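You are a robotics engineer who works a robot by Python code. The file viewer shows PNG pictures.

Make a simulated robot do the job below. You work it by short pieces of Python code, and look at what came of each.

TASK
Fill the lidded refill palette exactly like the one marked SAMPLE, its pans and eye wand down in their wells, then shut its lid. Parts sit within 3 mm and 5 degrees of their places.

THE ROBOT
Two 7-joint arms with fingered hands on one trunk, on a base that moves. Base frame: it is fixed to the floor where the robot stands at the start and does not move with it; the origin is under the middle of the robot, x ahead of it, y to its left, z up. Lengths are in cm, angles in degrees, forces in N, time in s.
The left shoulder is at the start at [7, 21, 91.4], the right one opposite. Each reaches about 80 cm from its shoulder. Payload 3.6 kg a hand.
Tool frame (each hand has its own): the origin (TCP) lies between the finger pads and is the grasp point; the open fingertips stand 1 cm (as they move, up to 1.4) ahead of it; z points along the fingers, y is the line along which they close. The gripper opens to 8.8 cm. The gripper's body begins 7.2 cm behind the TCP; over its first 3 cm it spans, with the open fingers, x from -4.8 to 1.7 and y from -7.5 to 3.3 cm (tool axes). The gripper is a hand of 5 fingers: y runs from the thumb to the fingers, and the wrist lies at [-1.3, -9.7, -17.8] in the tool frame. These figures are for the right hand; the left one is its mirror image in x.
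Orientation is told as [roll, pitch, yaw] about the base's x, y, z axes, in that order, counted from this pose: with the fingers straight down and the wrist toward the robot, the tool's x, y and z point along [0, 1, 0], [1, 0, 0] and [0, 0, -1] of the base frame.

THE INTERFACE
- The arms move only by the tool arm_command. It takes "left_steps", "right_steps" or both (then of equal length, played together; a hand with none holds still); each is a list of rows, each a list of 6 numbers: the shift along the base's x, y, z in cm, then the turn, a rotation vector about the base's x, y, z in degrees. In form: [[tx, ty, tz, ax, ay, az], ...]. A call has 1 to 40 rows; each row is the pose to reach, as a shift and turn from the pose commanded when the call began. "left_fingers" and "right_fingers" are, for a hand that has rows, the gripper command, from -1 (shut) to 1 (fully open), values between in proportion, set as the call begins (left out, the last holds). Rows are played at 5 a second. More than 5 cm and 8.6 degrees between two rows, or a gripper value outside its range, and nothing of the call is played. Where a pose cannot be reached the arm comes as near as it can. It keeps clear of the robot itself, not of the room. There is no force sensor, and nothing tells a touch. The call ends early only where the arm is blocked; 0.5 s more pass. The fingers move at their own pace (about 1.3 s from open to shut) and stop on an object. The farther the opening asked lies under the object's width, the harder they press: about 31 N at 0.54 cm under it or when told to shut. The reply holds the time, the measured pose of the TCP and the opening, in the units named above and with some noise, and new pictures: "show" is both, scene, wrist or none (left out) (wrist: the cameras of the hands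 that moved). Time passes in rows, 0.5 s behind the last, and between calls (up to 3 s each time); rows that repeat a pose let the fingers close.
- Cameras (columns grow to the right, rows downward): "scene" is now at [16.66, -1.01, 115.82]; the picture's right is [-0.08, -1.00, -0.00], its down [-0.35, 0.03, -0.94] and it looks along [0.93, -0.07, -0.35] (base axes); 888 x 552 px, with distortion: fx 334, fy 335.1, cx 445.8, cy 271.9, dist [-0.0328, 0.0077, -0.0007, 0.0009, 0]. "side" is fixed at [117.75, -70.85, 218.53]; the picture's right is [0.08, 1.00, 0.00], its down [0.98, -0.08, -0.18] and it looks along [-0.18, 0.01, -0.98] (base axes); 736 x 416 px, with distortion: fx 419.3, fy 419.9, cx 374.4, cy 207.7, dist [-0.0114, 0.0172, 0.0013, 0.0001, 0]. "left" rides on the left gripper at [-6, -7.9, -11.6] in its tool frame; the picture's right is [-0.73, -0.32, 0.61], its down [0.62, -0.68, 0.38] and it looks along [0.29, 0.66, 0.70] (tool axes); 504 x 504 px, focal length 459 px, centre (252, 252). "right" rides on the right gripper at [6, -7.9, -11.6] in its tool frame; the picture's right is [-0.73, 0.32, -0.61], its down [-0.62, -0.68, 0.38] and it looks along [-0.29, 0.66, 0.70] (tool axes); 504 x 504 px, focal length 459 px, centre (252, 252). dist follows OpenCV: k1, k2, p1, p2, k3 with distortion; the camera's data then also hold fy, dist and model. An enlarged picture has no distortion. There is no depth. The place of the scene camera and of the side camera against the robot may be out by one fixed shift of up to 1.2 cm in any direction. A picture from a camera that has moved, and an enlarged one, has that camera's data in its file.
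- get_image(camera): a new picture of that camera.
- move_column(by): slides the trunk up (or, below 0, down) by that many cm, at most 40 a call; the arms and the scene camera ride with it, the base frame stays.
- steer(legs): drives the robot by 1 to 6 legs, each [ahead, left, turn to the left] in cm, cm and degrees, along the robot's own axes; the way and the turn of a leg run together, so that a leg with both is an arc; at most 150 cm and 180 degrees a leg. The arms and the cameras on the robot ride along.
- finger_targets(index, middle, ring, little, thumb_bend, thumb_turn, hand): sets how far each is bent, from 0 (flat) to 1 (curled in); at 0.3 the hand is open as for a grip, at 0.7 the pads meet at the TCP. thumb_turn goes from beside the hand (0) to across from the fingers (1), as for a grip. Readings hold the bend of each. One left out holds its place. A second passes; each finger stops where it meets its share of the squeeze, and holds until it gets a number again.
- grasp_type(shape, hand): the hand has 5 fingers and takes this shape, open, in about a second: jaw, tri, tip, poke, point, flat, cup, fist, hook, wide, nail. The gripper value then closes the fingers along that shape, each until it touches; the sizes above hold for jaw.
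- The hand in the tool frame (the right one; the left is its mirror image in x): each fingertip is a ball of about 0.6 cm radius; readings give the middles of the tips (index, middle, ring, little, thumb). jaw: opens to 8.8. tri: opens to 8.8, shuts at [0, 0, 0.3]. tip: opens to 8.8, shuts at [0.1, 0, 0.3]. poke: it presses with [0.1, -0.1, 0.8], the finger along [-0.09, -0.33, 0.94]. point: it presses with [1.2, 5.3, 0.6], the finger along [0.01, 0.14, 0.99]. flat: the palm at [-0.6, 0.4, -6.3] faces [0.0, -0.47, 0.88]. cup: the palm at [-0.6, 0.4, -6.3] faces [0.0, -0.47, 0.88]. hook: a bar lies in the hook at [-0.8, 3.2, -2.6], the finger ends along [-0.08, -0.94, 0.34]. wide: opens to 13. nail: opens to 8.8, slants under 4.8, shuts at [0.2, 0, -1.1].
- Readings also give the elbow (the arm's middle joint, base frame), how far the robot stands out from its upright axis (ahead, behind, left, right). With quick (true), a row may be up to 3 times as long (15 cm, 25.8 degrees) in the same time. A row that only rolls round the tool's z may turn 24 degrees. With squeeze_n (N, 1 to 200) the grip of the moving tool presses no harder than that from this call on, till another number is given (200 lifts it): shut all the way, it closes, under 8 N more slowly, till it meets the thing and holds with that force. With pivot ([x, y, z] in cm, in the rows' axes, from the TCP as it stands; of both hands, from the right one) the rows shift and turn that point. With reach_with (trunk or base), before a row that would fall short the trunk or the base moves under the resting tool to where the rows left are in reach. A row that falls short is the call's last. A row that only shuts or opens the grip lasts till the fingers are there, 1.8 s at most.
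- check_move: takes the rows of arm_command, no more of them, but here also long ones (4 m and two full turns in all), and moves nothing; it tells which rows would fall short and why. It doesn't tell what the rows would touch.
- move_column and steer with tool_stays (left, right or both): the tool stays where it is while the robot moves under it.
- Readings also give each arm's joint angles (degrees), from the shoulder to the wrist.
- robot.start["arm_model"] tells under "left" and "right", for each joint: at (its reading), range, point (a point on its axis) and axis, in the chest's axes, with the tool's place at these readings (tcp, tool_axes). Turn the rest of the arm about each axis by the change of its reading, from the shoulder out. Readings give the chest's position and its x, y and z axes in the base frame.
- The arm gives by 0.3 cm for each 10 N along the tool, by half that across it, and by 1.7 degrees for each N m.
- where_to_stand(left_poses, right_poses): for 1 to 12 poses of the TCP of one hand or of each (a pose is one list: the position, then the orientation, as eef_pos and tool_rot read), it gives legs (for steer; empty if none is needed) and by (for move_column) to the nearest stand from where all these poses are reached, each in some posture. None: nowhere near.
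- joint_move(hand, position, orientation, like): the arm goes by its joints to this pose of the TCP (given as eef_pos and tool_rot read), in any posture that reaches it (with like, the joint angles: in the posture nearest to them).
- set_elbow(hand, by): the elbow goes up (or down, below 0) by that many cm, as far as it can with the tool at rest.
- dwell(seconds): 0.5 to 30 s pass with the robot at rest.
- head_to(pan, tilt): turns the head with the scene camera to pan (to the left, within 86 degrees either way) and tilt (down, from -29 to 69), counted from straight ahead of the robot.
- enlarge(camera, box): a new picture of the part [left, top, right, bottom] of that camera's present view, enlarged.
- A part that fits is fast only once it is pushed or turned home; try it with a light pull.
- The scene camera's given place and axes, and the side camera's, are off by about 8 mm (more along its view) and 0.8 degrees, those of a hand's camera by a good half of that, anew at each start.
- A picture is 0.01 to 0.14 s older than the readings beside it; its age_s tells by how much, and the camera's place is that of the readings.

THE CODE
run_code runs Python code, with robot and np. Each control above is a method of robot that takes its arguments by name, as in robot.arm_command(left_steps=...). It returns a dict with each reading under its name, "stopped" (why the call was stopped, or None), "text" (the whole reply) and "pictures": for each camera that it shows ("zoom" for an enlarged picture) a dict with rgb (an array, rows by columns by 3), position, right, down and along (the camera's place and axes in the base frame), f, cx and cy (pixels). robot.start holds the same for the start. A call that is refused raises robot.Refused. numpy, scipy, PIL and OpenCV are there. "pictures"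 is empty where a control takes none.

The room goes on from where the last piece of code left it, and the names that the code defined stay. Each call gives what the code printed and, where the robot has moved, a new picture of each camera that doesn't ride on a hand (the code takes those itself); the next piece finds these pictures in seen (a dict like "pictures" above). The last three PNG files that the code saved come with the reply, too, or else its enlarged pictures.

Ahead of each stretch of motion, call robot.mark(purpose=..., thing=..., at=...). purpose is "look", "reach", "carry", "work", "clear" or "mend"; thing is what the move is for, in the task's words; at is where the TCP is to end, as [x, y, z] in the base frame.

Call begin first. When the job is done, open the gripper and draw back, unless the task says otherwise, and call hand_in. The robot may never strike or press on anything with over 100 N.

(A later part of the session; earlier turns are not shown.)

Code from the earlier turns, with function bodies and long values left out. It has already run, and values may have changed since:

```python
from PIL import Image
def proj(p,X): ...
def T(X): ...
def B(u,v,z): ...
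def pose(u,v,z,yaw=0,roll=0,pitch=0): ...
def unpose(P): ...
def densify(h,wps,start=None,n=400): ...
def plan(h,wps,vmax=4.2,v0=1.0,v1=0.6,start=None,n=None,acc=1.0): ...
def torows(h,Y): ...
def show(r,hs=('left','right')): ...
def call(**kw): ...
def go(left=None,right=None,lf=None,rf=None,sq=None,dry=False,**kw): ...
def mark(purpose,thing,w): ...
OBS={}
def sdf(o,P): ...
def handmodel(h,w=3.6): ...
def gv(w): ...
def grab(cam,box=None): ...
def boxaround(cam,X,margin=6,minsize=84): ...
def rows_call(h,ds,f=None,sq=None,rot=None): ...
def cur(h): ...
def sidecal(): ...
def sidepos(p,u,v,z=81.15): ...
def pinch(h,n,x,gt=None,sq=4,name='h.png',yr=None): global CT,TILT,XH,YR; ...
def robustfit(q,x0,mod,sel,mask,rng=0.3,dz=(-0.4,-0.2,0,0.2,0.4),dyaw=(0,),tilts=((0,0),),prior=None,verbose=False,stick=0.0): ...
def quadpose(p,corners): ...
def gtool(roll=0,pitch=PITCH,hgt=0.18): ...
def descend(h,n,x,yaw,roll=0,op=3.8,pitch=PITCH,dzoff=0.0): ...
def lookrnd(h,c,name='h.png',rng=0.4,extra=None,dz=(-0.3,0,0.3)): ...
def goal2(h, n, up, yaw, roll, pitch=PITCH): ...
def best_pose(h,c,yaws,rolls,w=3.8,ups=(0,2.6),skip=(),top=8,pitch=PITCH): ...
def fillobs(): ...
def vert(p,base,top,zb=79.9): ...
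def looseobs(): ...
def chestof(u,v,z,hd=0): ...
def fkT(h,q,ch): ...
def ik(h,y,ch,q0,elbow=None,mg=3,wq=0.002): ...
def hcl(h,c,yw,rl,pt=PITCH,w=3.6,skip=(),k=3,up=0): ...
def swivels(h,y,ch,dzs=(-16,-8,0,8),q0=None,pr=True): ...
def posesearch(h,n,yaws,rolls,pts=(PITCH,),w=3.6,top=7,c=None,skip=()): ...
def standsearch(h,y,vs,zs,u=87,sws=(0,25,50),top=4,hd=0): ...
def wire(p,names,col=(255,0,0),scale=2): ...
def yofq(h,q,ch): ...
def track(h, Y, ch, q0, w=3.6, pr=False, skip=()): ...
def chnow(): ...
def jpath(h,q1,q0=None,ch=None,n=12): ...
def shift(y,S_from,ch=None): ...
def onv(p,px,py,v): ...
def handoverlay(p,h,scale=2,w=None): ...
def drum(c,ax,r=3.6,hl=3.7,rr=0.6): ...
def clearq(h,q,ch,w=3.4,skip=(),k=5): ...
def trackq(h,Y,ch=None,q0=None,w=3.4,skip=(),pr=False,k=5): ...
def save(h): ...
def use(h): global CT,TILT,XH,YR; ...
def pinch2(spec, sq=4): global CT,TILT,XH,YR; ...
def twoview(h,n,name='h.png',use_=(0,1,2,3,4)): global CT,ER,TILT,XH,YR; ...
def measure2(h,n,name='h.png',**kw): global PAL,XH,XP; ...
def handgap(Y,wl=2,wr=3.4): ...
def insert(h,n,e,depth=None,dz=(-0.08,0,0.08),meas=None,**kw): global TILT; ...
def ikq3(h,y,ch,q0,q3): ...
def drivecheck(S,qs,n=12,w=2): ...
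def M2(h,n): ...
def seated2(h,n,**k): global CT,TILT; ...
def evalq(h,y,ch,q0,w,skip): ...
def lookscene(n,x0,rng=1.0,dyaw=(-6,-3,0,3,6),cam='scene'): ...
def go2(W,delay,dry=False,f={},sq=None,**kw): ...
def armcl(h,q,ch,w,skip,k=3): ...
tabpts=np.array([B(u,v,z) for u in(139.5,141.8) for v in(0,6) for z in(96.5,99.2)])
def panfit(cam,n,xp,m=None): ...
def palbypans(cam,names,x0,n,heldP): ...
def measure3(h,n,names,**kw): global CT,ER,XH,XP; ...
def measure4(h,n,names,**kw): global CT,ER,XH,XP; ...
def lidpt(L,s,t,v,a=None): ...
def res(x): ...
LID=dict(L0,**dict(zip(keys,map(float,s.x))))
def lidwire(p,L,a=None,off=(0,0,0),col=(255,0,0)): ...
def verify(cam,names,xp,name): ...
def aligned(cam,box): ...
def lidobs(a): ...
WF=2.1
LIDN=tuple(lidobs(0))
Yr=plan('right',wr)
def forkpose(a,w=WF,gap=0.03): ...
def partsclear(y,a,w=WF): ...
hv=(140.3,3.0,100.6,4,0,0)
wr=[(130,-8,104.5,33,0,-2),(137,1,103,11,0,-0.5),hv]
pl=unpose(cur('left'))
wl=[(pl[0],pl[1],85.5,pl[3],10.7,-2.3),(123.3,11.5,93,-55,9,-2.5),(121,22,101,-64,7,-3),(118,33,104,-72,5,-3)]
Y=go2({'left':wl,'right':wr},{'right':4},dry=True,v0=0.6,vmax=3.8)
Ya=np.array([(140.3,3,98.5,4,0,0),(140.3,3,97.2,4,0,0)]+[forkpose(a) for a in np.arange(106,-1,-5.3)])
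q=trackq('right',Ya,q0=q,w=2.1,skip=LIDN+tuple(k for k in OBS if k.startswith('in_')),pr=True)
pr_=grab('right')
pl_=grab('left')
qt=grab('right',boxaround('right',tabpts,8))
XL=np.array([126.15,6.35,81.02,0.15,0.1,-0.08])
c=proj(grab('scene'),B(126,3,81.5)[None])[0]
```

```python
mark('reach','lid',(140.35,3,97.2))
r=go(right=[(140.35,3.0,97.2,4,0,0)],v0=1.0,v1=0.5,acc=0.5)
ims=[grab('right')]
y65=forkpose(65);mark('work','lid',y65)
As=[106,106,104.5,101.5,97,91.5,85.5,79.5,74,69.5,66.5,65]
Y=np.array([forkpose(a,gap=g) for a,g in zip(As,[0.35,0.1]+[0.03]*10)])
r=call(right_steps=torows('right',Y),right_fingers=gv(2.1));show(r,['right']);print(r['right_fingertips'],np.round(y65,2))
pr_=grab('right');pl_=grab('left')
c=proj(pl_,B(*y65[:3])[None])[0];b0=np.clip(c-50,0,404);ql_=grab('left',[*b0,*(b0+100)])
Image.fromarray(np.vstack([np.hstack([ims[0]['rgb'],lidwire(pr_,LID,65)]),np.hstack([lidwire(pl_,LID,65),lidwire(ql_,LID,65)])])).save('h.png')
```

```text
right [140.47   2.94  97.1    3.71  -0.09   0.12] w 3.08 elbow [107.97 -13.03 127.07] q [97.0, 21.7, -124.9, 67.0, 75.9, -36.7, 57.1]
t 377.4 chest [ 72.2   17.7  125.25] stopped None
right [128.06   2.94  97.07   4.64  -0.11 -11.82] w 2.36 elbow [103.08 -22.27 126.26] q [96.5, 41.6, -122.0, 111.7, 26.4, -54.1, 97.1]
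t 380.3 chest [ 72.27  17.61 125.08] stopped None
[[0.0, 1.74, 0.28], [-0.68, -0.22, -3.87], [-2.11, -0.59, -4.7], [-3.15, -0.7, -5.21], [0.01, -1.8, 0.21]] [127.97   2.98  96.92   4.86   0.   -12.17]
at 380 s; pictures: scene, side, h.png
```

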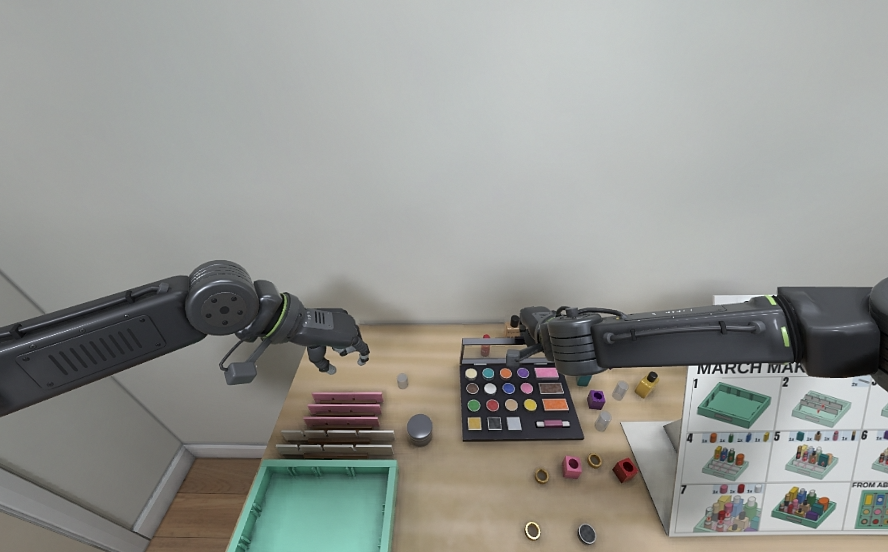

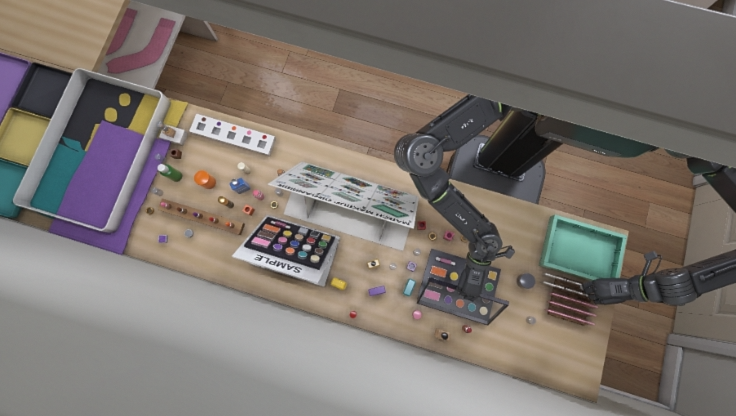

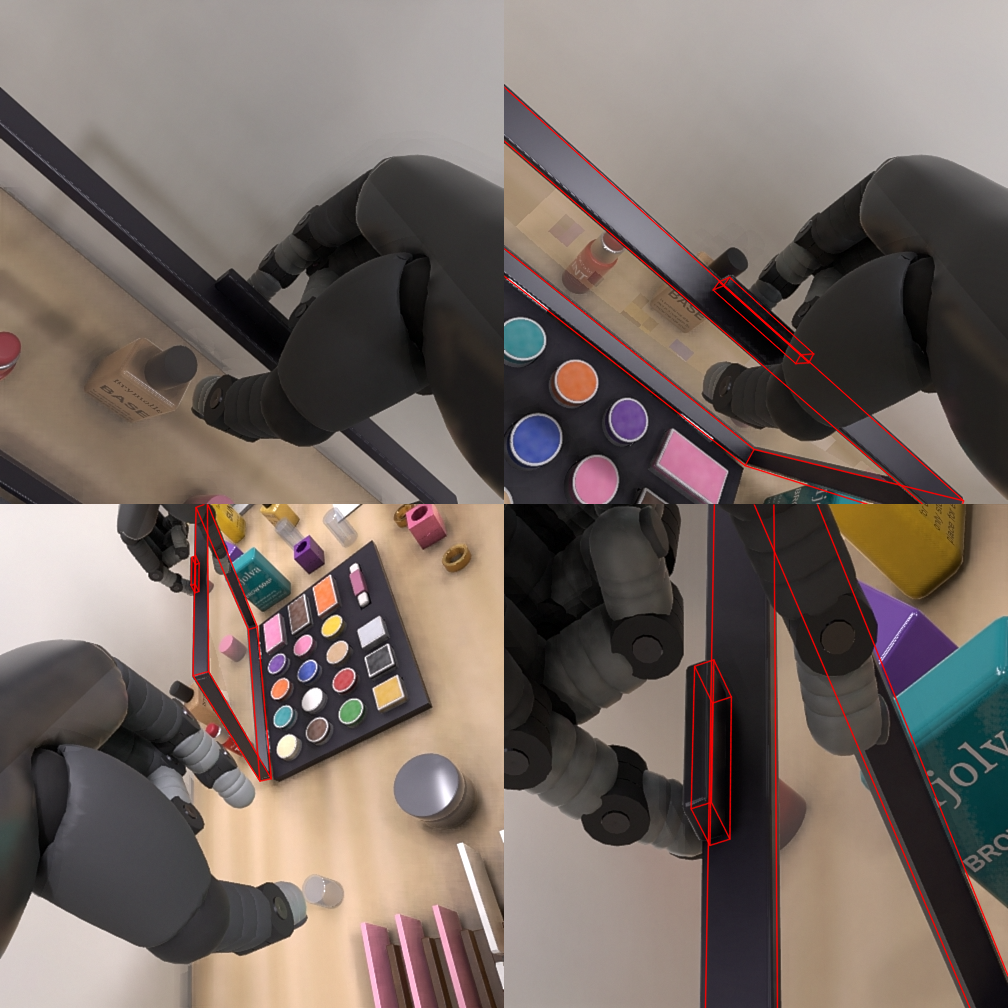

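```python
WF=2.3
def forkpose(a,w=2.32,gap=0.03):
    p=np.interp(a,[0,30,60,90,106],[-32,-24,-14,-3,0]);si=np.interp(a,[0,15,30,60,90,106],[15.75,15.9,16.15,16.65,17.0,17.0]);yaw=np.interp(a,[0,70,106],[16,4,4])
    c=lidpt(LID,si,1.25+0.58+gap,3.0+0.025*yaw,a);R=pose(0,0,0,yaw,0,p)[1]
    return tuple(map(float,np.r_[c-T(R@np.array([0,w/2+0.58,0.3])),yaw,0,p]))
for a in(30,15,8,4,0):
    y=forkpose(a);c=partsclear(y,a,2.3);p,R=pose(*y);th=T(p+R@[0,-1.8,0.21]);print(a,np.round(y,1),{k:round(float(v),2) for k,v in c.items() if v<1.2},th.round(2))
As=[63,59,53.5,47,40,33,26.5,20.5,15,10.5,7,4.5,2.7,1.3,0.4,0]
Y=np.array([forkpose(a,gap=g) for a,g in zip(As,[0.03]*14+[0,-0.05])])
trackq('right',Y,w=2.3,skip=LIDN+tuple(k for k in OBS if k.startswith('in_')))
mark('work','lid',Y[-1])
r=call(right_steps=torows('right',Y));show(r,['right']);print(r['right_fingertips'],np.round(Y[-1],2))
pr_=grab('right');pl_=grab('left')
X=np.array([B(u,v,z) for u in(116,119) for v in(11,15.5) for z in(80,83)]);ql_=grab('left',boxaround('left',X,6))
qr2=grab('right',[100,200,300,400])
Image.fromarray(np.vstack([np.hstack([pr_['rgb'],qr2['rgb']]),np.hstack([lidwire(pl_,LID,0),ql_['rgb']])])).save('h.png')
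```

```text
30 [120.3   2.9  90.3  10.9   0.  -24. ] {'itip': 0.02, 'ttip': 0.56, 'index': 0.99, 'thumb': 1.09, 'curled': 0.95} [118.72   2.66  89.37]
15 [118.5   2.9  86.4  13.4   0.  -28. ] {'itip': 0.02, 'ttip': 0.44, 'index': 1.14, 'thumb': 0.86} [117.03   2.6   85.37]
8 [118.    2.9  84.5  14.6   0.  -29.9] {'itip': 0.02, 'ttip': 0.37, 'index': 1.19, 'thumb': 0.85} [116.56   2.58  83.41]
4 [117.8   2.9  83.4  15.3   0.  -30.9] {'itip': 0.02, 'ttip': 0.28, 'thumb': 0.84} [116.4    2.57  82.26]
0 [117.7   2.9  82.2  16.    0.  -32. ] {'itip': 0.02, 'ttip': 0.2, 'thumb': 0.82} [116.31   2.56  81.11]
right 16 worst [(2.14, 'palette', 'curled', 15), (2.39, 'ring2', 'thumb', 15), (3.9, 'table', 'curled', 15), (3.95, 'pinkcube', 'curled', 15), (5.05, 'ring1', 'cam', 15)] end q [64, 44, -128, 108, -42, -64, 127] [ 99. -23. 113.]
right [117.44   3.03  82.3   16.33   0.01 -32.28] w 2.4 elbow [ 96.42 -24.55 111.73] q [58.0, 47.0, -121.2, 108.4, -43.8, -60.9, 123.0]
t 384.2 chest [ 71.96  17.7  125.17] stopped None
[[0.01, 1.81, 0.27], [-0.68, -0.22, -3.87], [-2.11, -0.59, -4.7], [-3.15, -0.7, -5.21], [0.01, -1.8, 0.21]] [117.67   2.95  82.16  16.     0.   -32.  ]
at 384 s; pictures: scene, side, h.png
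```

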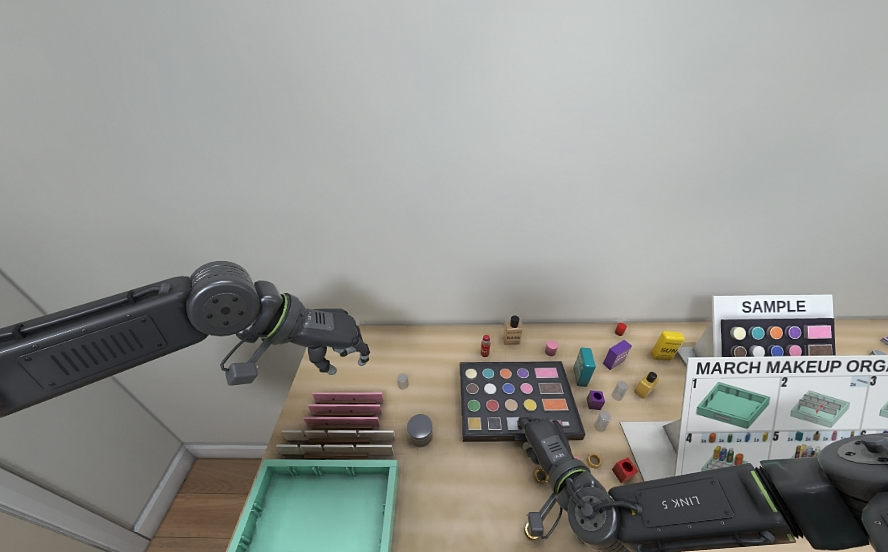

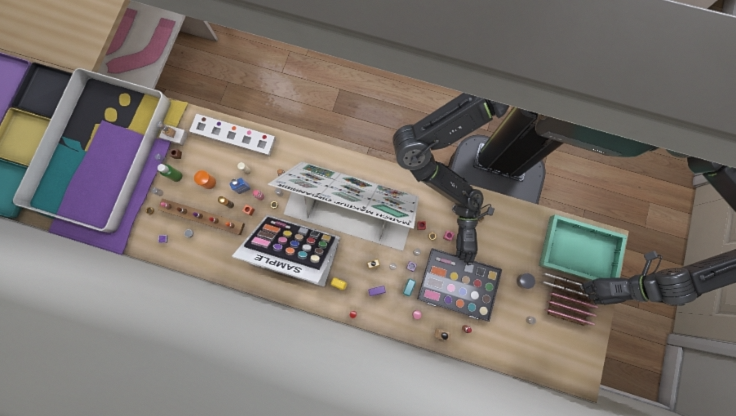

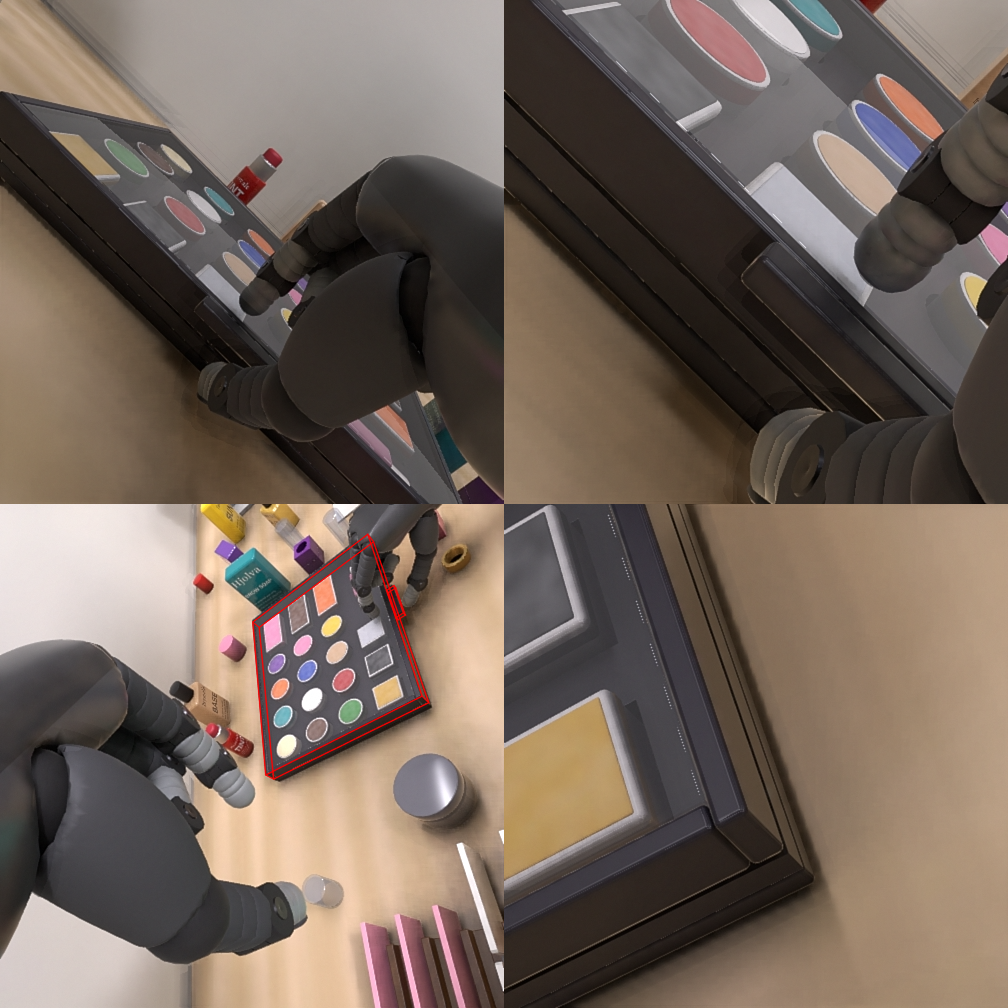

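```python
def bright(p,g=0.5): return (255*(p['rgb']/255.)**g).astype(np.uint8)
def seams():
    out=[]
    for cam,pt in(('left',(133.5,14.8,81.1)),('left',(118.5,14.8,81.1)),('right',(117.55,13,81.1)),('right',(117.55,6.5,81.1))):
        c=proj(grab(cam),B(*pt)[None])[0];b0=np.clip(c-42,0,420);out.append(bright(grab(cam,[*b0,*(b0+84)])))
    return np.vstack([np.hstack(out[:2]),np.hstack(out[2:])])
Image.fromarray(seams()).save('h.png')
c=proj(grab('scene'),B(118,8,81.5)[None])[0];Image.fromarray(bright(grab('scene',[c[0]-74,c[1]-46,c[0]+74,c[1]+46]),0.6)).save('h2.png')
```

```text
at 384 s; pictures: h.png, h2.png
```

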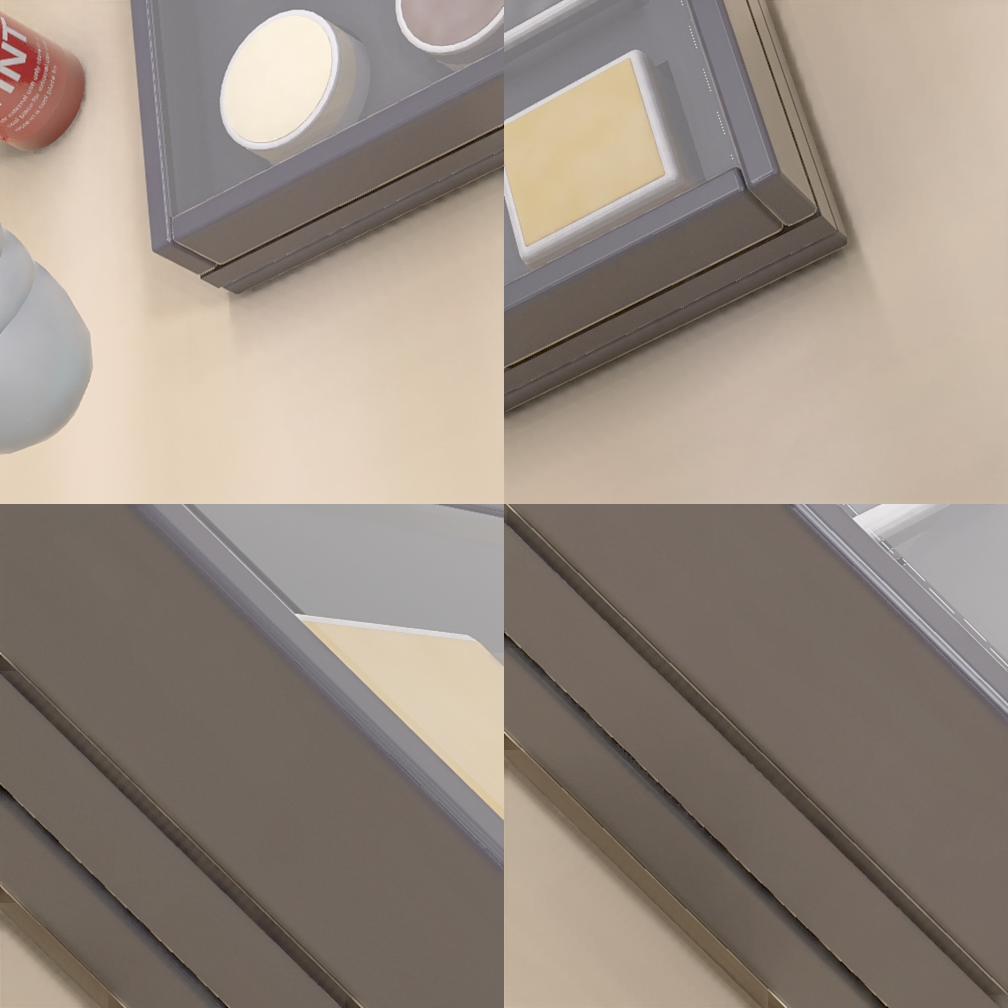

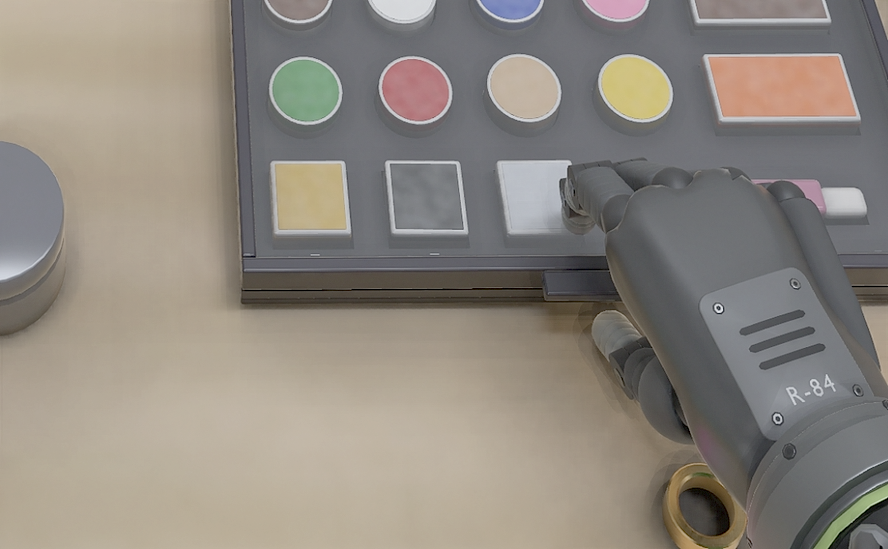

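```python
print(unpose(cur('right')), unpose(cur('left')))
print(Y)
```

```text
[117.44   3.03  82.3   16.33   0.01 -32.28] [118.09  32.92 103.91 -71.55   4.67  -2.95]
[[127.32   2.97  96.66   5.2    0.   -12.9 ]
 [126.27   2.97  96.12   5.89   0.   -14.33]
 [124.91   2.96  95.25   6.83   0.   -16.17]
 [123.42   2.96  94.07   7.94   0.   -18.33]
 [121.98   2.95  92.63   9.14   0.   -20.67]
 [120.73   2.95  91.02  10.34   0.   -23.  ]
 [119.75   2.95  89.43  11.46   0.   -24.93]
 [119.01   2.95  87.88  12.49   0.   -26.53]
 [118.48   2.95  86.41  13.43   0.   -28.  ]
 [118.13   2.95  85.18  14.2    0.   -29.2 ]
 [117.92   2.95  84.21  14.8    0.   -30.13]
 [117.8    2.95  83.51  15.23   0.   -30.8 ]
 [117.74   2.95  83.    15.54   0.   -31.28]
 [117.7    2.95  82.6   15.78   0.   -31.65]
 [117.68   2.95  82.32  15.93   0.   -31.89]
 [117.67   2.95  82.16  16.     0.   -32.  ]]
at 384 s; pictures: none, as the robot has not moved
```

```python
OBS.update(lidobs(0))
p=grab('right'); p2=grab('left')
from PIL import Image
Image.fromarray(np.hstack([p['rgb'],p2['rgb']])).save('/tmp/both.png')
print(LIDN)
```

```text
('lidwin', 'lidT', 'lidtab', 'lidL', 'lidR')
at 384 s; pictures: both.png
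```

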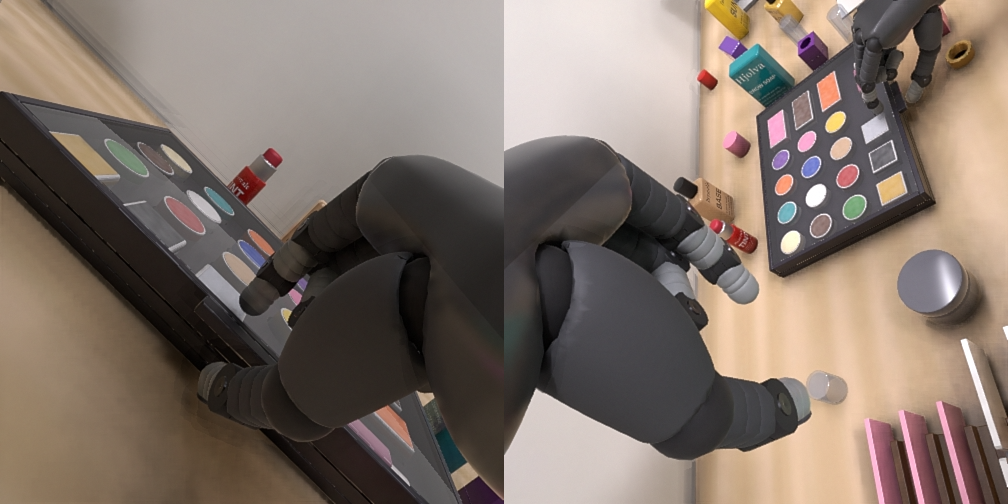

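```python
s0=seams()
mark('work','lid',(117.44,3.03,82.1))
r=rows_call('right',[(0,0,-0.1),(0,0,-0.2)])
print(r['stopped'])
s1=seams()
Image.fromarray(s0).save('/tmp/s0.png');Image.fromarray(s1).save('/tmp/s1.png')
print({k:v for k,v in r.items() if 'right' in k})
```

```text
t 385.1 right [117.53   2.98  82.19  16.3   -0.09 -32.77] moved [ 0.09 -0.05 -0.11] asked [ 0.   0.  -0.2] w 2.08
None
{'right_eef_pos': [110.56, -39.78, 82.18], 'right_tool_rot': [-0.1, -32.8, -4.9], 'right_width': 2.08, 'right_shape': 'tip', 'right_bend': [0.58, 0.93, 0.95, 0.96, 0.59, 1.0], 'right_fingertips': [[0.0, 1.77, 0.38], [-0.68, -0.22, -3.87], [-2.11, -0.59, -4.7], [-3.15, -0.7, -5.21], [0.01, -1.8, 0.21]], 'right_joint angles': [57.6, 47.0, -121.1, 108.1, -44.6, -61.1, 123.4], 'right_elbow': [81.37, -57.96, 111.7], "right joints allow a turn about the tool's z of": [100.0, -90.0]}
at 385 s; pictures: scene, side, s0.png, s1.png
```

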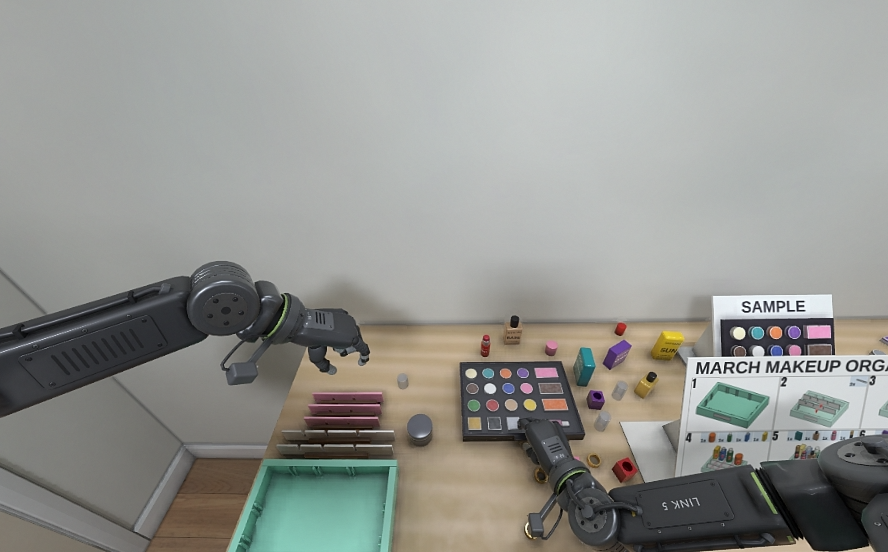

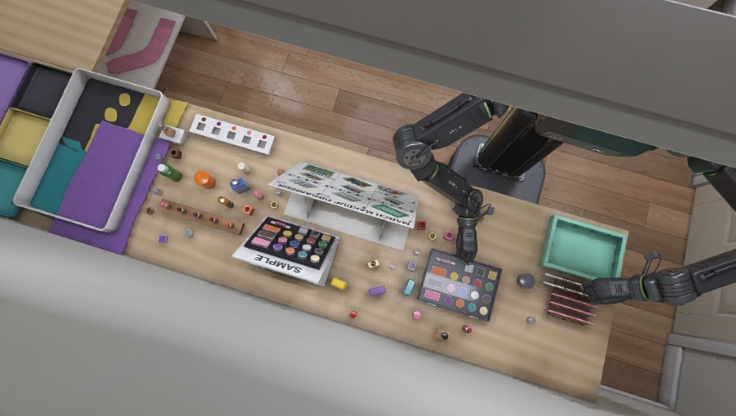

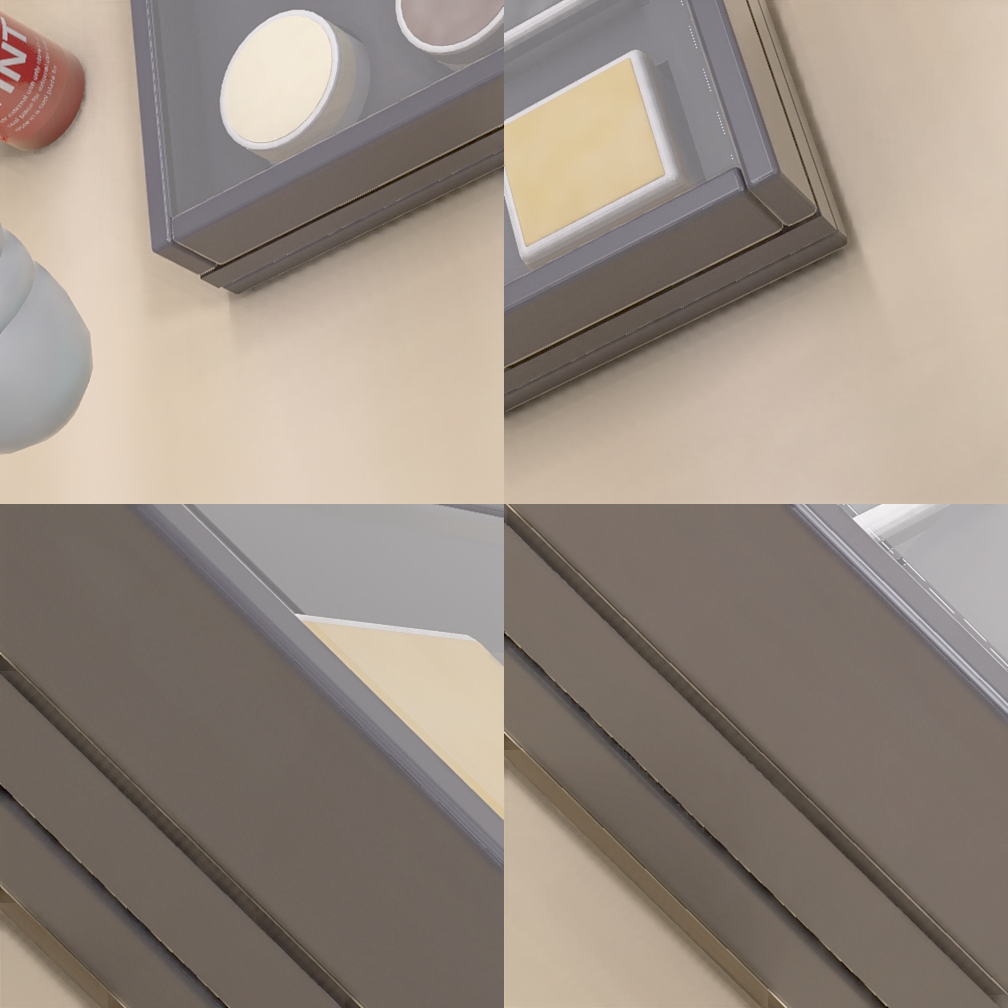

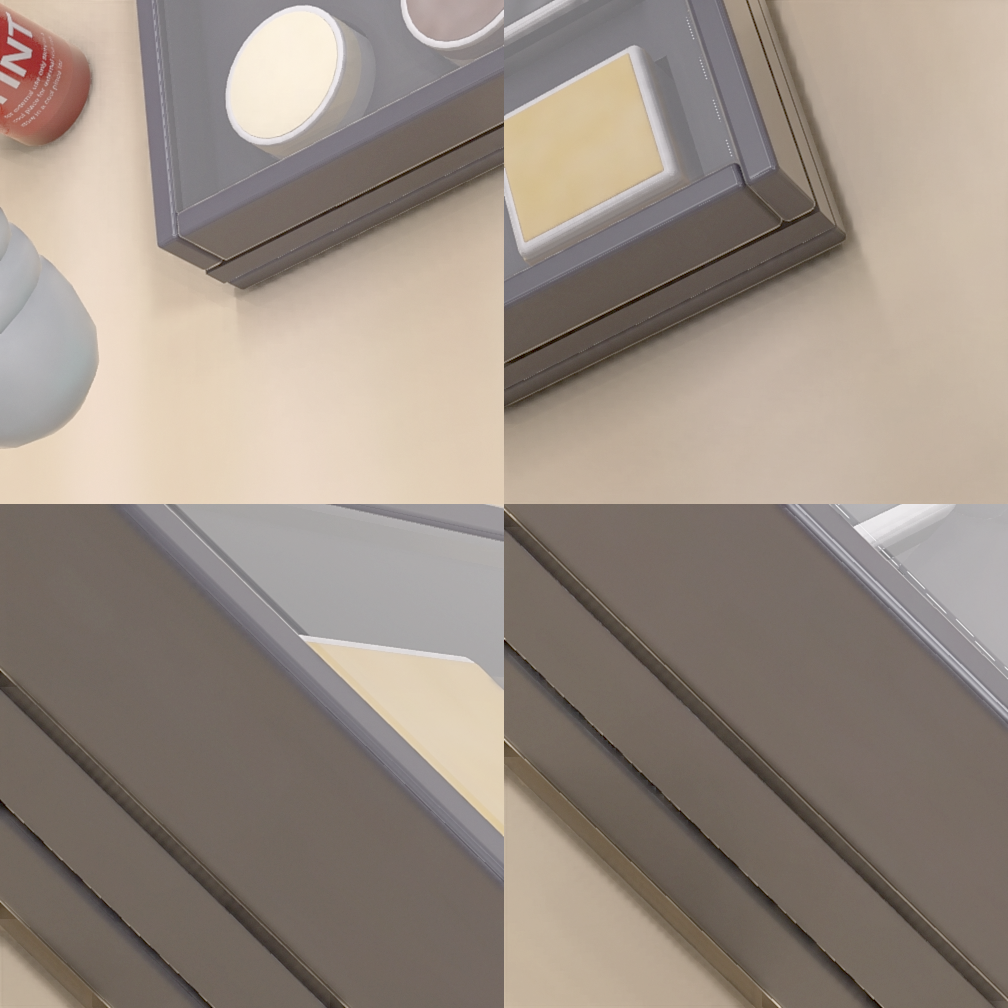

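```python
W1=[(116.75,2.8,82.9,16.3,0,-32.3),(115.6,2.5,84.6,16.3,0,-31.5),(114.2,2,89,17,0,-29)]
Y1=go(right=W1,dry=True,v0=0.8,vmax=2.5)
print(np.round(Y1['right'],2))
y0=unpose(cur('right'))
Yd,_=densify('right',W1,None)
for y in Yd[::max(1,len(Yd)//25)]:
    print(np.round(y[:3],2),{k:round(v,2) for k,v in partsclear(y,0,2.4).items()})
q=trackq('right',Y1['right'],w=2.4,skip=LIDN)
```

```text
6 rows; every row is in reach
[[117.02   2.86  82.62  16.3   -0.02 -32.47]
 [116.08   2.63  83.77  16.3    0.   -31.88]
 [115.14   2.36  85.63  16.35   0.   -30.96]
 [114.53   2.15  87.36  16.63   0.   -29.99]
 [114.27   2.04  88.5   16.88   0.   -29.31]
 [114.2    2.    89.    17.     0.   -29.  ]]
[117.53   2.98  82.19] {'itip': np.float64(0.03), 'ttip': np.float64(0.4), 'index': np.float64(1.24), 'thumb': np.float64(0.99), 'curled': np.float64(1.65), 'palm': np.float64(5.61), 'flange': np.float64(9.3), 'cam': np.float64(12.94), 'wrist': np.float64(14.21)}
[117.29   2.92  82.38] {'itip': np.float64(0.22), 'ttip': np.float64(0.44), 'index': np.float64(1.43), 'thumb': np.float64(1.26), 'curled': np.float64(1.87), 'palm': np.float64(5.85), 'flange': np.float64(9.62), 'cam': np.float64(13.24), 'wrist': np.float64(14.52)}
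[117.05   2.87  82.59] {'itip': np.float64(0.42), 'ttip': np.float64(0.53), 'index': np.float64(1.63), 'thumb': np.float64(1.52), 'curled': np.float64(2.11), 'palm': np.float64(6.1), 'flange': np.float64(9.93), 'cam': np.float64(13.53), 'wrist': np.float64(14.83)}
[116.84   2.82  82.8 ] {'itip': np.float64(0.63), 'ttip': np.float64(0.66), 'index': np.float64(1.84), 'thumb': np.float64(1.79), 'curled': np.float64(2.36), 'palm': np.float64(6.36), 'flange': np.float64(10.24), 'cam': np.float64(13.82), 'wrist': np.float64(15.14)}
[116.64   2.77  83.03] {'itip': np.float64(0.85), 'ttip': np.float64(0.83), 'index': np.float64(2.07), 'thumb': np.float64(2.05), 'curled': np.float64(2.64), 'palm': np.float64(6.63), 'flange': np.float64(10.54), 'cam': np.float64(14.09), 'wrist': np.float64(15.43)}
[116.44   2.72  83.27] {'itip': np.float64(1.09), 'ttip': np.float64(1.03), 'index': np.float64(2.31), 'thumb': np.float64(2.32), 'curled': np.float64(2.93), 'palm': np.float64(6.92), 'flange': np.float64(10.85), 'cam': np.float64(14.37), 'wrist': np.float64(15.73)}
[116.25   2.68  83.52] {'itip': np.float64(1.33), 'ttip': np.float64(1.22), 'index': np.float64(2.55), 'thumb': np.float64(2.6), 'curled': np.float64(3.22), 'palm': np.float64(7.21), 'flange': np.float64(11.16), 'cam': np.float64(14.65), 'wrist': np.float64(16.03)}
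[116.07   2.63  83.78] {'itip': np.float64(1.59), 'ttip': np.float64(1.43), 'index': np.float64(2.82), 'thumb': np.float64(2.88), 'curled': np.float64(3.53), 'palm': np.float64(7.51), 'flange': np.float64(11.47), 'cam': np.float64(14.92), 'wrist': np.float64(16.33)}
[115.9    2.59  84.04] {'itip': np.float64(1.85), 'ttip': np.float64(1.65), 'index': np.float64(3.09), 'thumb': np.float64(3.16), 'curled': np.float64(3.84), 'palm': np.float64(7.81), 'flange': np.float64(11.77), 'cam': np.float64(15.19), 'wrist': np.float64(16.62)}
[115.75   2.54  84.31] {'itip': np.float64(2.12), 'ttip': np.float64(1.88), 'index': np.float64(3.36), 'thumb': np.float64(3.43), 'curled': np.float64(4.14), 'palm': np.float64(8.12), 'flange': np.float64(12.07), 'cam': np.float64(15.46), 'wrist': np.float64(16.91)}
[115.61   2.5   84.58] {'itip': np.float64(2.4), 'ttip': np.float64(2.12), 'index': np.float64(3.63), 'thumb': np.float64(3.7), 'curled': np.float64(4.45), 'palm': np.float64(8.42), 'flange': np.float64(12.35), 'cam': np.float64(15.71), 'wrist': np.float64(17.18)}
[115.48   2.46  84.85] {'itip': np.float64(2.68), 'ttip': np.float64(2.35), 'index': np.float64(3.9), 'thumb': np.float64(3.97), 'curled': np.float64(4.75), 'palm': np.float64(8.72), 'flange': np.float64(12.63), 'cam': np.float64(15.95), 'wrist': np.float64(17.45)}
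[115.36   2.42  85.13] {'itip': np.float64(2.95), 'ttip': np.float64(2.6), 'index': np.float64(4.18), 'thumb': np.float64(4.24), 'curled': np.float64(5.05), 'palm': np.float64(9.02), 'flange': np.float64(12.91), 'cam': np.float64(16.19), 'wrist': np.float64(17.72)}
[115.24   2.39  85.41] {'itip': np.float64(3.23), 'ttip': np.float64(2.86), 'index': np.float64(4.46), 'thumb': np.float64(4.51), 'curled': np.float64(5.35), 'palm': np.float64(9.33), 'flange': np.float64(13.2), 'cam': np.float64(16.44), 'wrist': np.float64(17.99)}
[115.12   2.35  85.69] {'itip': np.float64(3.5), 'ttip': np.float64(3.12), 'index': np.float64(4.74), 'thumb': np.float64(4.79), 'curled': np.float64(5.66), 'palm': np.float64(9.63), 'flange': np.float64(13.48), 'cam': np.float64(16.69), 'wrist': np.float64(18.26)}
[115.     2.31  85.98] {'itip': np.float64(3.79), 'ttip': np.float64(3.39), 'index': np.float64(5.03), 'thumb': np.float64(5.07), 'curled': np.float64(5.97), 'palm': np.float64(9.94), 'flange': np.float64(13.77), 'cam': np.float64(16.94), 'wrist': np.float64(18.53)}
[114.89   2.28  86.27] {'itip': np.float64(4.07), 'ttip': np.float64(3.67), 'index': np.float64(5.33), 'thumb': np.float64(5.35), 'curled': np.float64(6.28), 'palm': np.float64(10.25), 'flange': np.float64(14.05), 'cam': np.float64(17.19), 'wrist': np.float64(18.8)}
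[114.79   2.24  86.56] {'itip': np.float64(4.37), 'ttip': np.float64(3.94), 'index': np.float64(5.62), 'thumb': np.float64(5.63), 'curled': np.float64(6.59), 'palm': np.float64(10.56), 'flange': np.float64(14.34), 'cam': np.float64(17.45), 'wrist': np.float64(19.07)}
[114.69   2.21  86.85] {'itip': np.float64(4.66), 'ttip': np.float64(4.23), 'index': np.float64(5.92), 'thumb': np.float64(5.92), 'curled': np.float64(6.9), 'palm': np.float64(10.87), 'flange': np.float64(14.62), 'cam': np.float64(17.7), 'wrist': np.float64(19.34)}
[114.6    2.17  87.15] {'itip': np.float64(4.96), 'ttip': np.float64(4.51), 'index': np.float64(6.23), 'thumb': np.float64(6.21), 'curled': np.float64(7.21), 'palm': np.float64(11.19), 'flange': np.float64(14.91), 'cam': np.float64(17.95), 'wrist': np.float64(19.62)}
[114.51   2.14  87.45] {'itip': np.float64(5.27), 'ttip': np.float64(4.79), 'index': np.float64(6.53), 'thumb': np.float64(6.49), 'curled': np.float64(7.52), 'palm': np.float64(11.5), 'flange': np.float64(15.19), 'cam': np.float64(18.2), 'wrist': np.float64(19.88)}
[114.43   2.11  87.76] {'itip': np.float64(5.57), 'ttip': np.float64(5.08), 'index': np.float64(6.84), 'thumb': np.float64(6.78), 'curled': np.float64(7.84), 'palm': np.float64(11.82), 'flange': np.float64(15.48), 'cam': np.float64(18.45), 'wrist': np.float64(20.15)}
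[114.36   2.08  88.07] {'itip': np.float64(5.88), 'ttip': np.float64(5.37), 'index': np.float64(7.15), 'thumb': np.float64(7.07), 'curled': np.float64(8.15), 'palm': np.float64(12.13), 'flange': np.float64(15.76), 'cam': np.float64(18.7), 'wrist': np.float64(20.42)}
[114.3    2.05  88.38] {'itip': np.float64(6.2), 'ttip': np.float64(5.66), 'index': np.float64(7.47), 'thumb': np.float64(7.36), 'curled': np.float64(8.47), 'palm': np.float64(12.45), 'flange': np.float64(16.05), 'cam': np.float64(18.95), 'wrist': np.float64(20.69)}
[114.24   2.02  88.7 ] {'itip': np.float64(6.51), 'ttip': np.float64(5.95), 'index': np.float64(7.78), 'thumb': np.float64(7.65), 'curled': np.float64(8.79), 'palm': np.float64(12.77), 'flange': np.float64(16.33), 'cam': np.float64(19.2), 'wrist': np.float64(20.95)}
right 6 worst [(0.9, 'in_silversq', 'tips', 0), (2.1, 'ring2', 'thumb', 0), (2.79, 'palette', 'curled', 0), (3.18, 'in_wand', 'tips', 0), (3.36, 'in_blacksq', 'tips', 0)] end q [66, 58, -123, 127, -35, -61, 112] [ 94. -28. 116.]
at 385 s; pictures: scene, side
```

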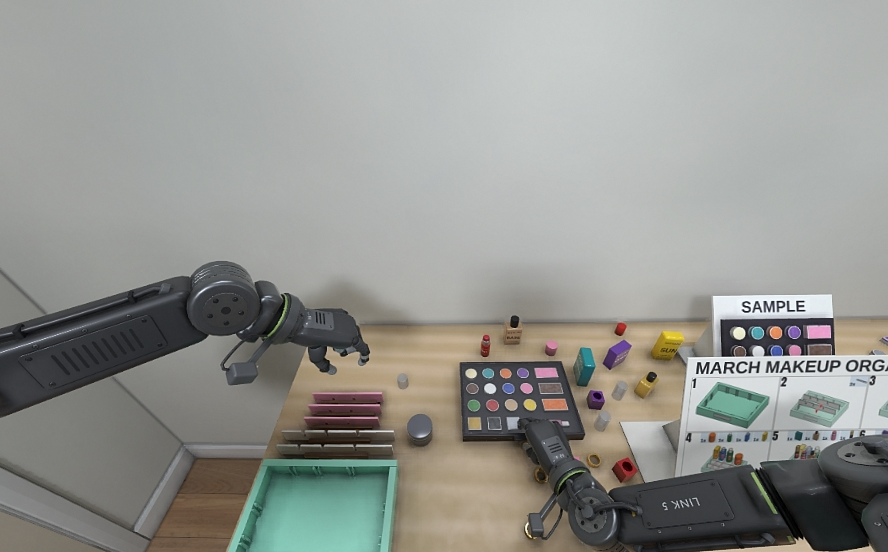

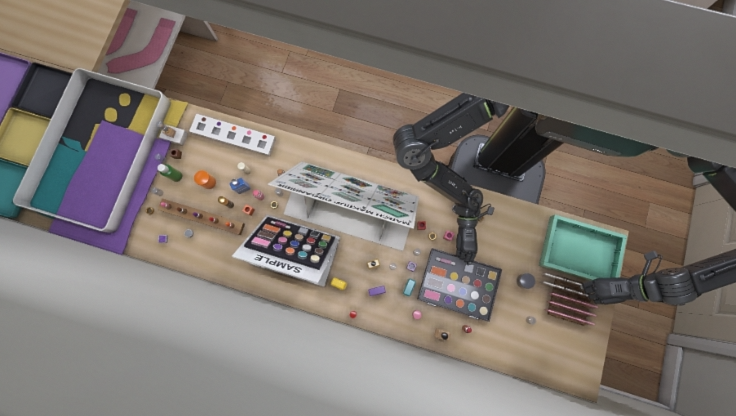

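```python
mark('clear','lid',W1[-1])
r=go(right=W1,v0=0.8,vmax=2.5)
pl=grab('left');pr_=grab('right')
Image.fromarray(np.hstack([pr_['rgb'],pl['rgb']])).save('/tmp/both.png')
out=[]
for cam,pt in(('left',(133.5,14.8,81.1)),('left',(118.5,14.8,81.1))):
    c=proj(grab(cam),B(*pt)[None])[0];b0=np.clip(c-42,0,420);out.append(bright(grab(cam,[*b0,*(b0+84)])))
Image.fromarray(np.hstack(out)).save('/tmp/s2.png')
c=proj(pl,B(126,3,82)[None])[0];b0=np.clip(c-135,0,504-270)
Image.fromarray(bright(grab('left',[*b0,*(b0+270)]))).resize((900,900),Image.LANCZOS).save('/tmp/pal.png')
```

```text
right [114.33   2.03  88.71  16.93   0.   -28.38] w 2.23 elbow [ 94.4  -28.23 116.15] q [65.8, 57.1, -123.0, 126.8, -34.9, -61.4, 111.8]
t 387.6 chest [ 72.1   17.68 125.11] stopped None
at 388 s; pictures: scene, side, both.png, s2.png, pal.png
```

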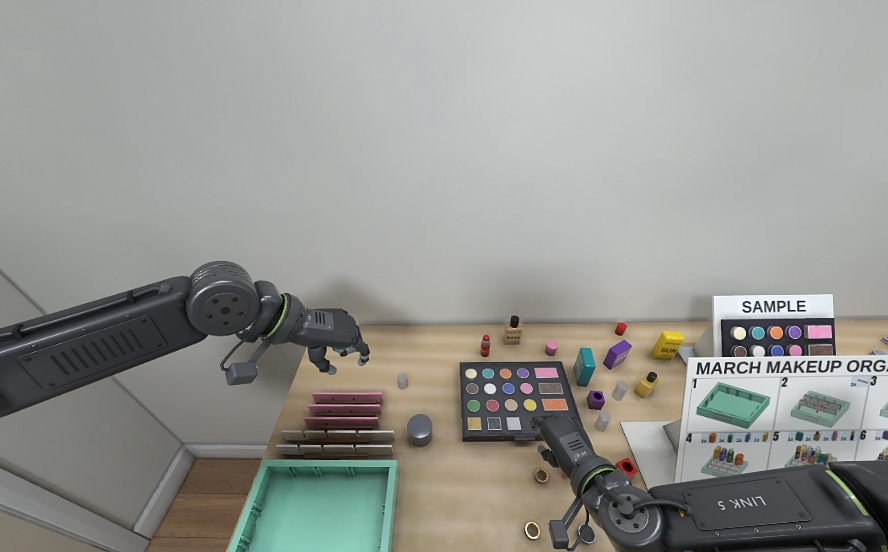

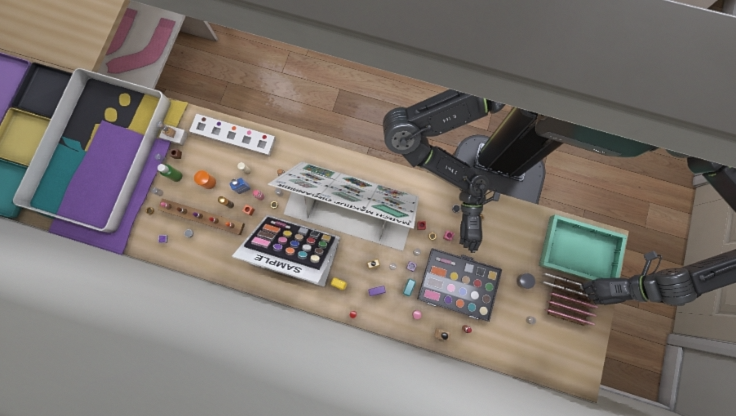

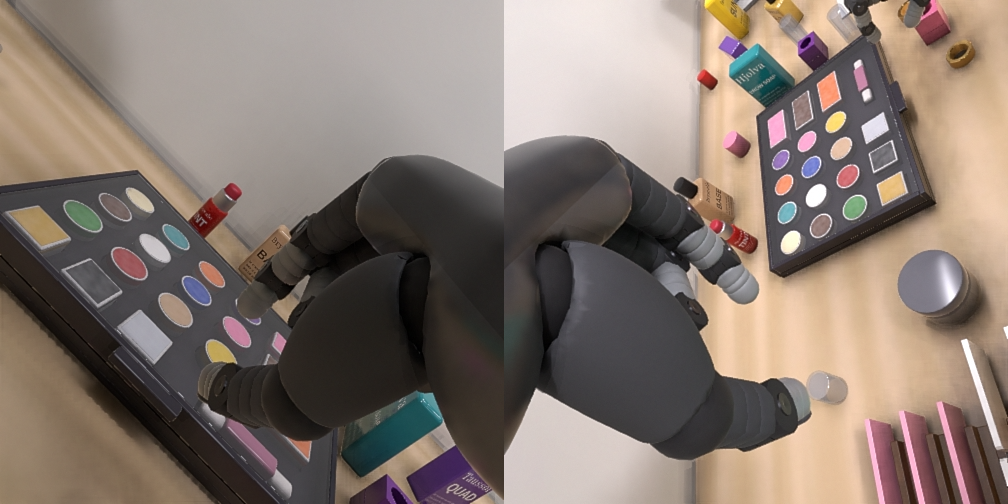

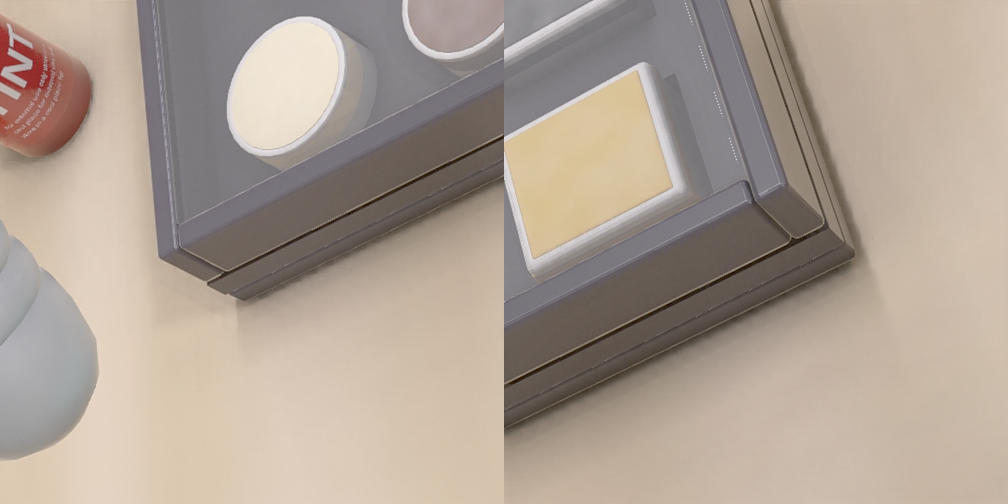

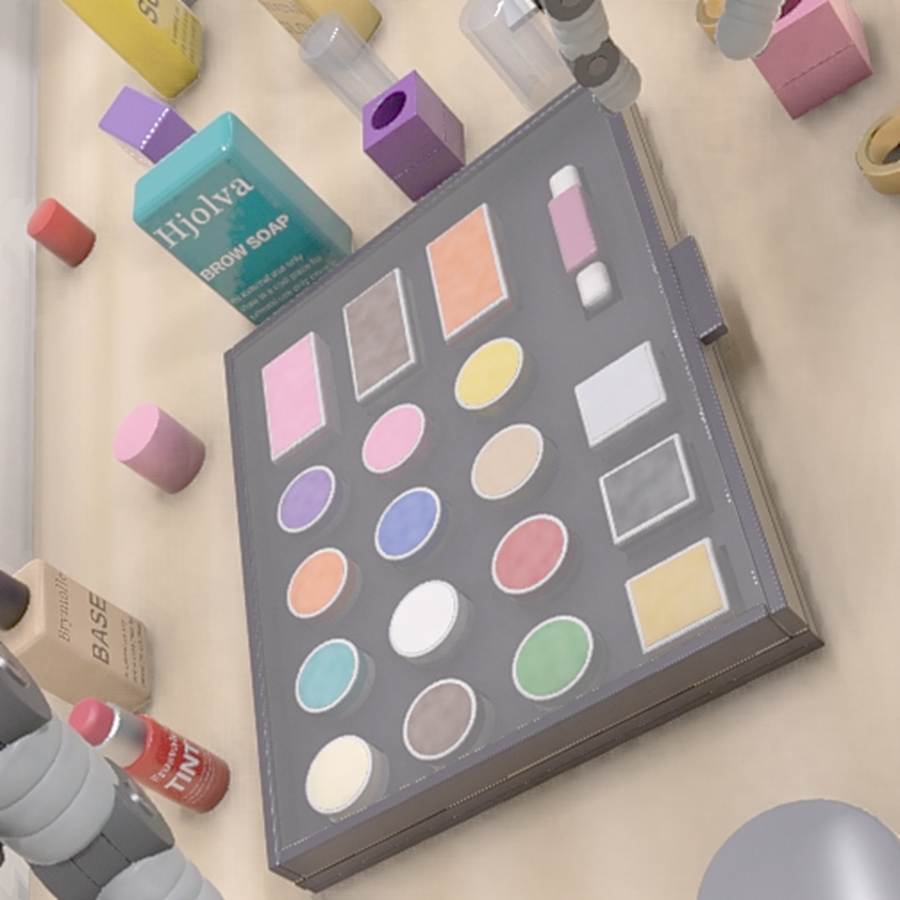

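```python
WR=[(113,0.5,93,19,0,-26),(112,-1.5,98,22,0,-22)]
WL=[(115,34.5,105.5,-71.5,4.7,-3)]
Y2=go(left=WL,right=WR,dry=True,v0=1.2,vmax=2.5)
q=trackq('right',Y2['right'],w=8.8)
q=trackq('left',Y2['left'],w=8.8)
```

```text
7 rows; every row is in reach
right 7 worst [(4.76, 'pinkcube', 'tips', 0), (5.34, 'ring2', 'tips', 0), (7.7, 'lidtab', 'tips', 0), (8.11, 'ring1', 'tips', 0), (8.32, 'lidT', 'tips', 0)] end q [86, 77, -125, 143, -10, -45, 90] [ 87. -33. 123.]
left 7 worst [(9.0, 'palette', 'tips', 0), (9.0, 'table', 'tips', 0), (18.12, 'greydiv', 'tips', 0), (19.29, 'tray', 'tips', 0), (19.6, 'pinkdiv', 'tips', 0)] end q [80, 71, -83, 125, 95, -50, -22] [ 92.  67. 123.]
at 388 s; pictures: scene, side
```

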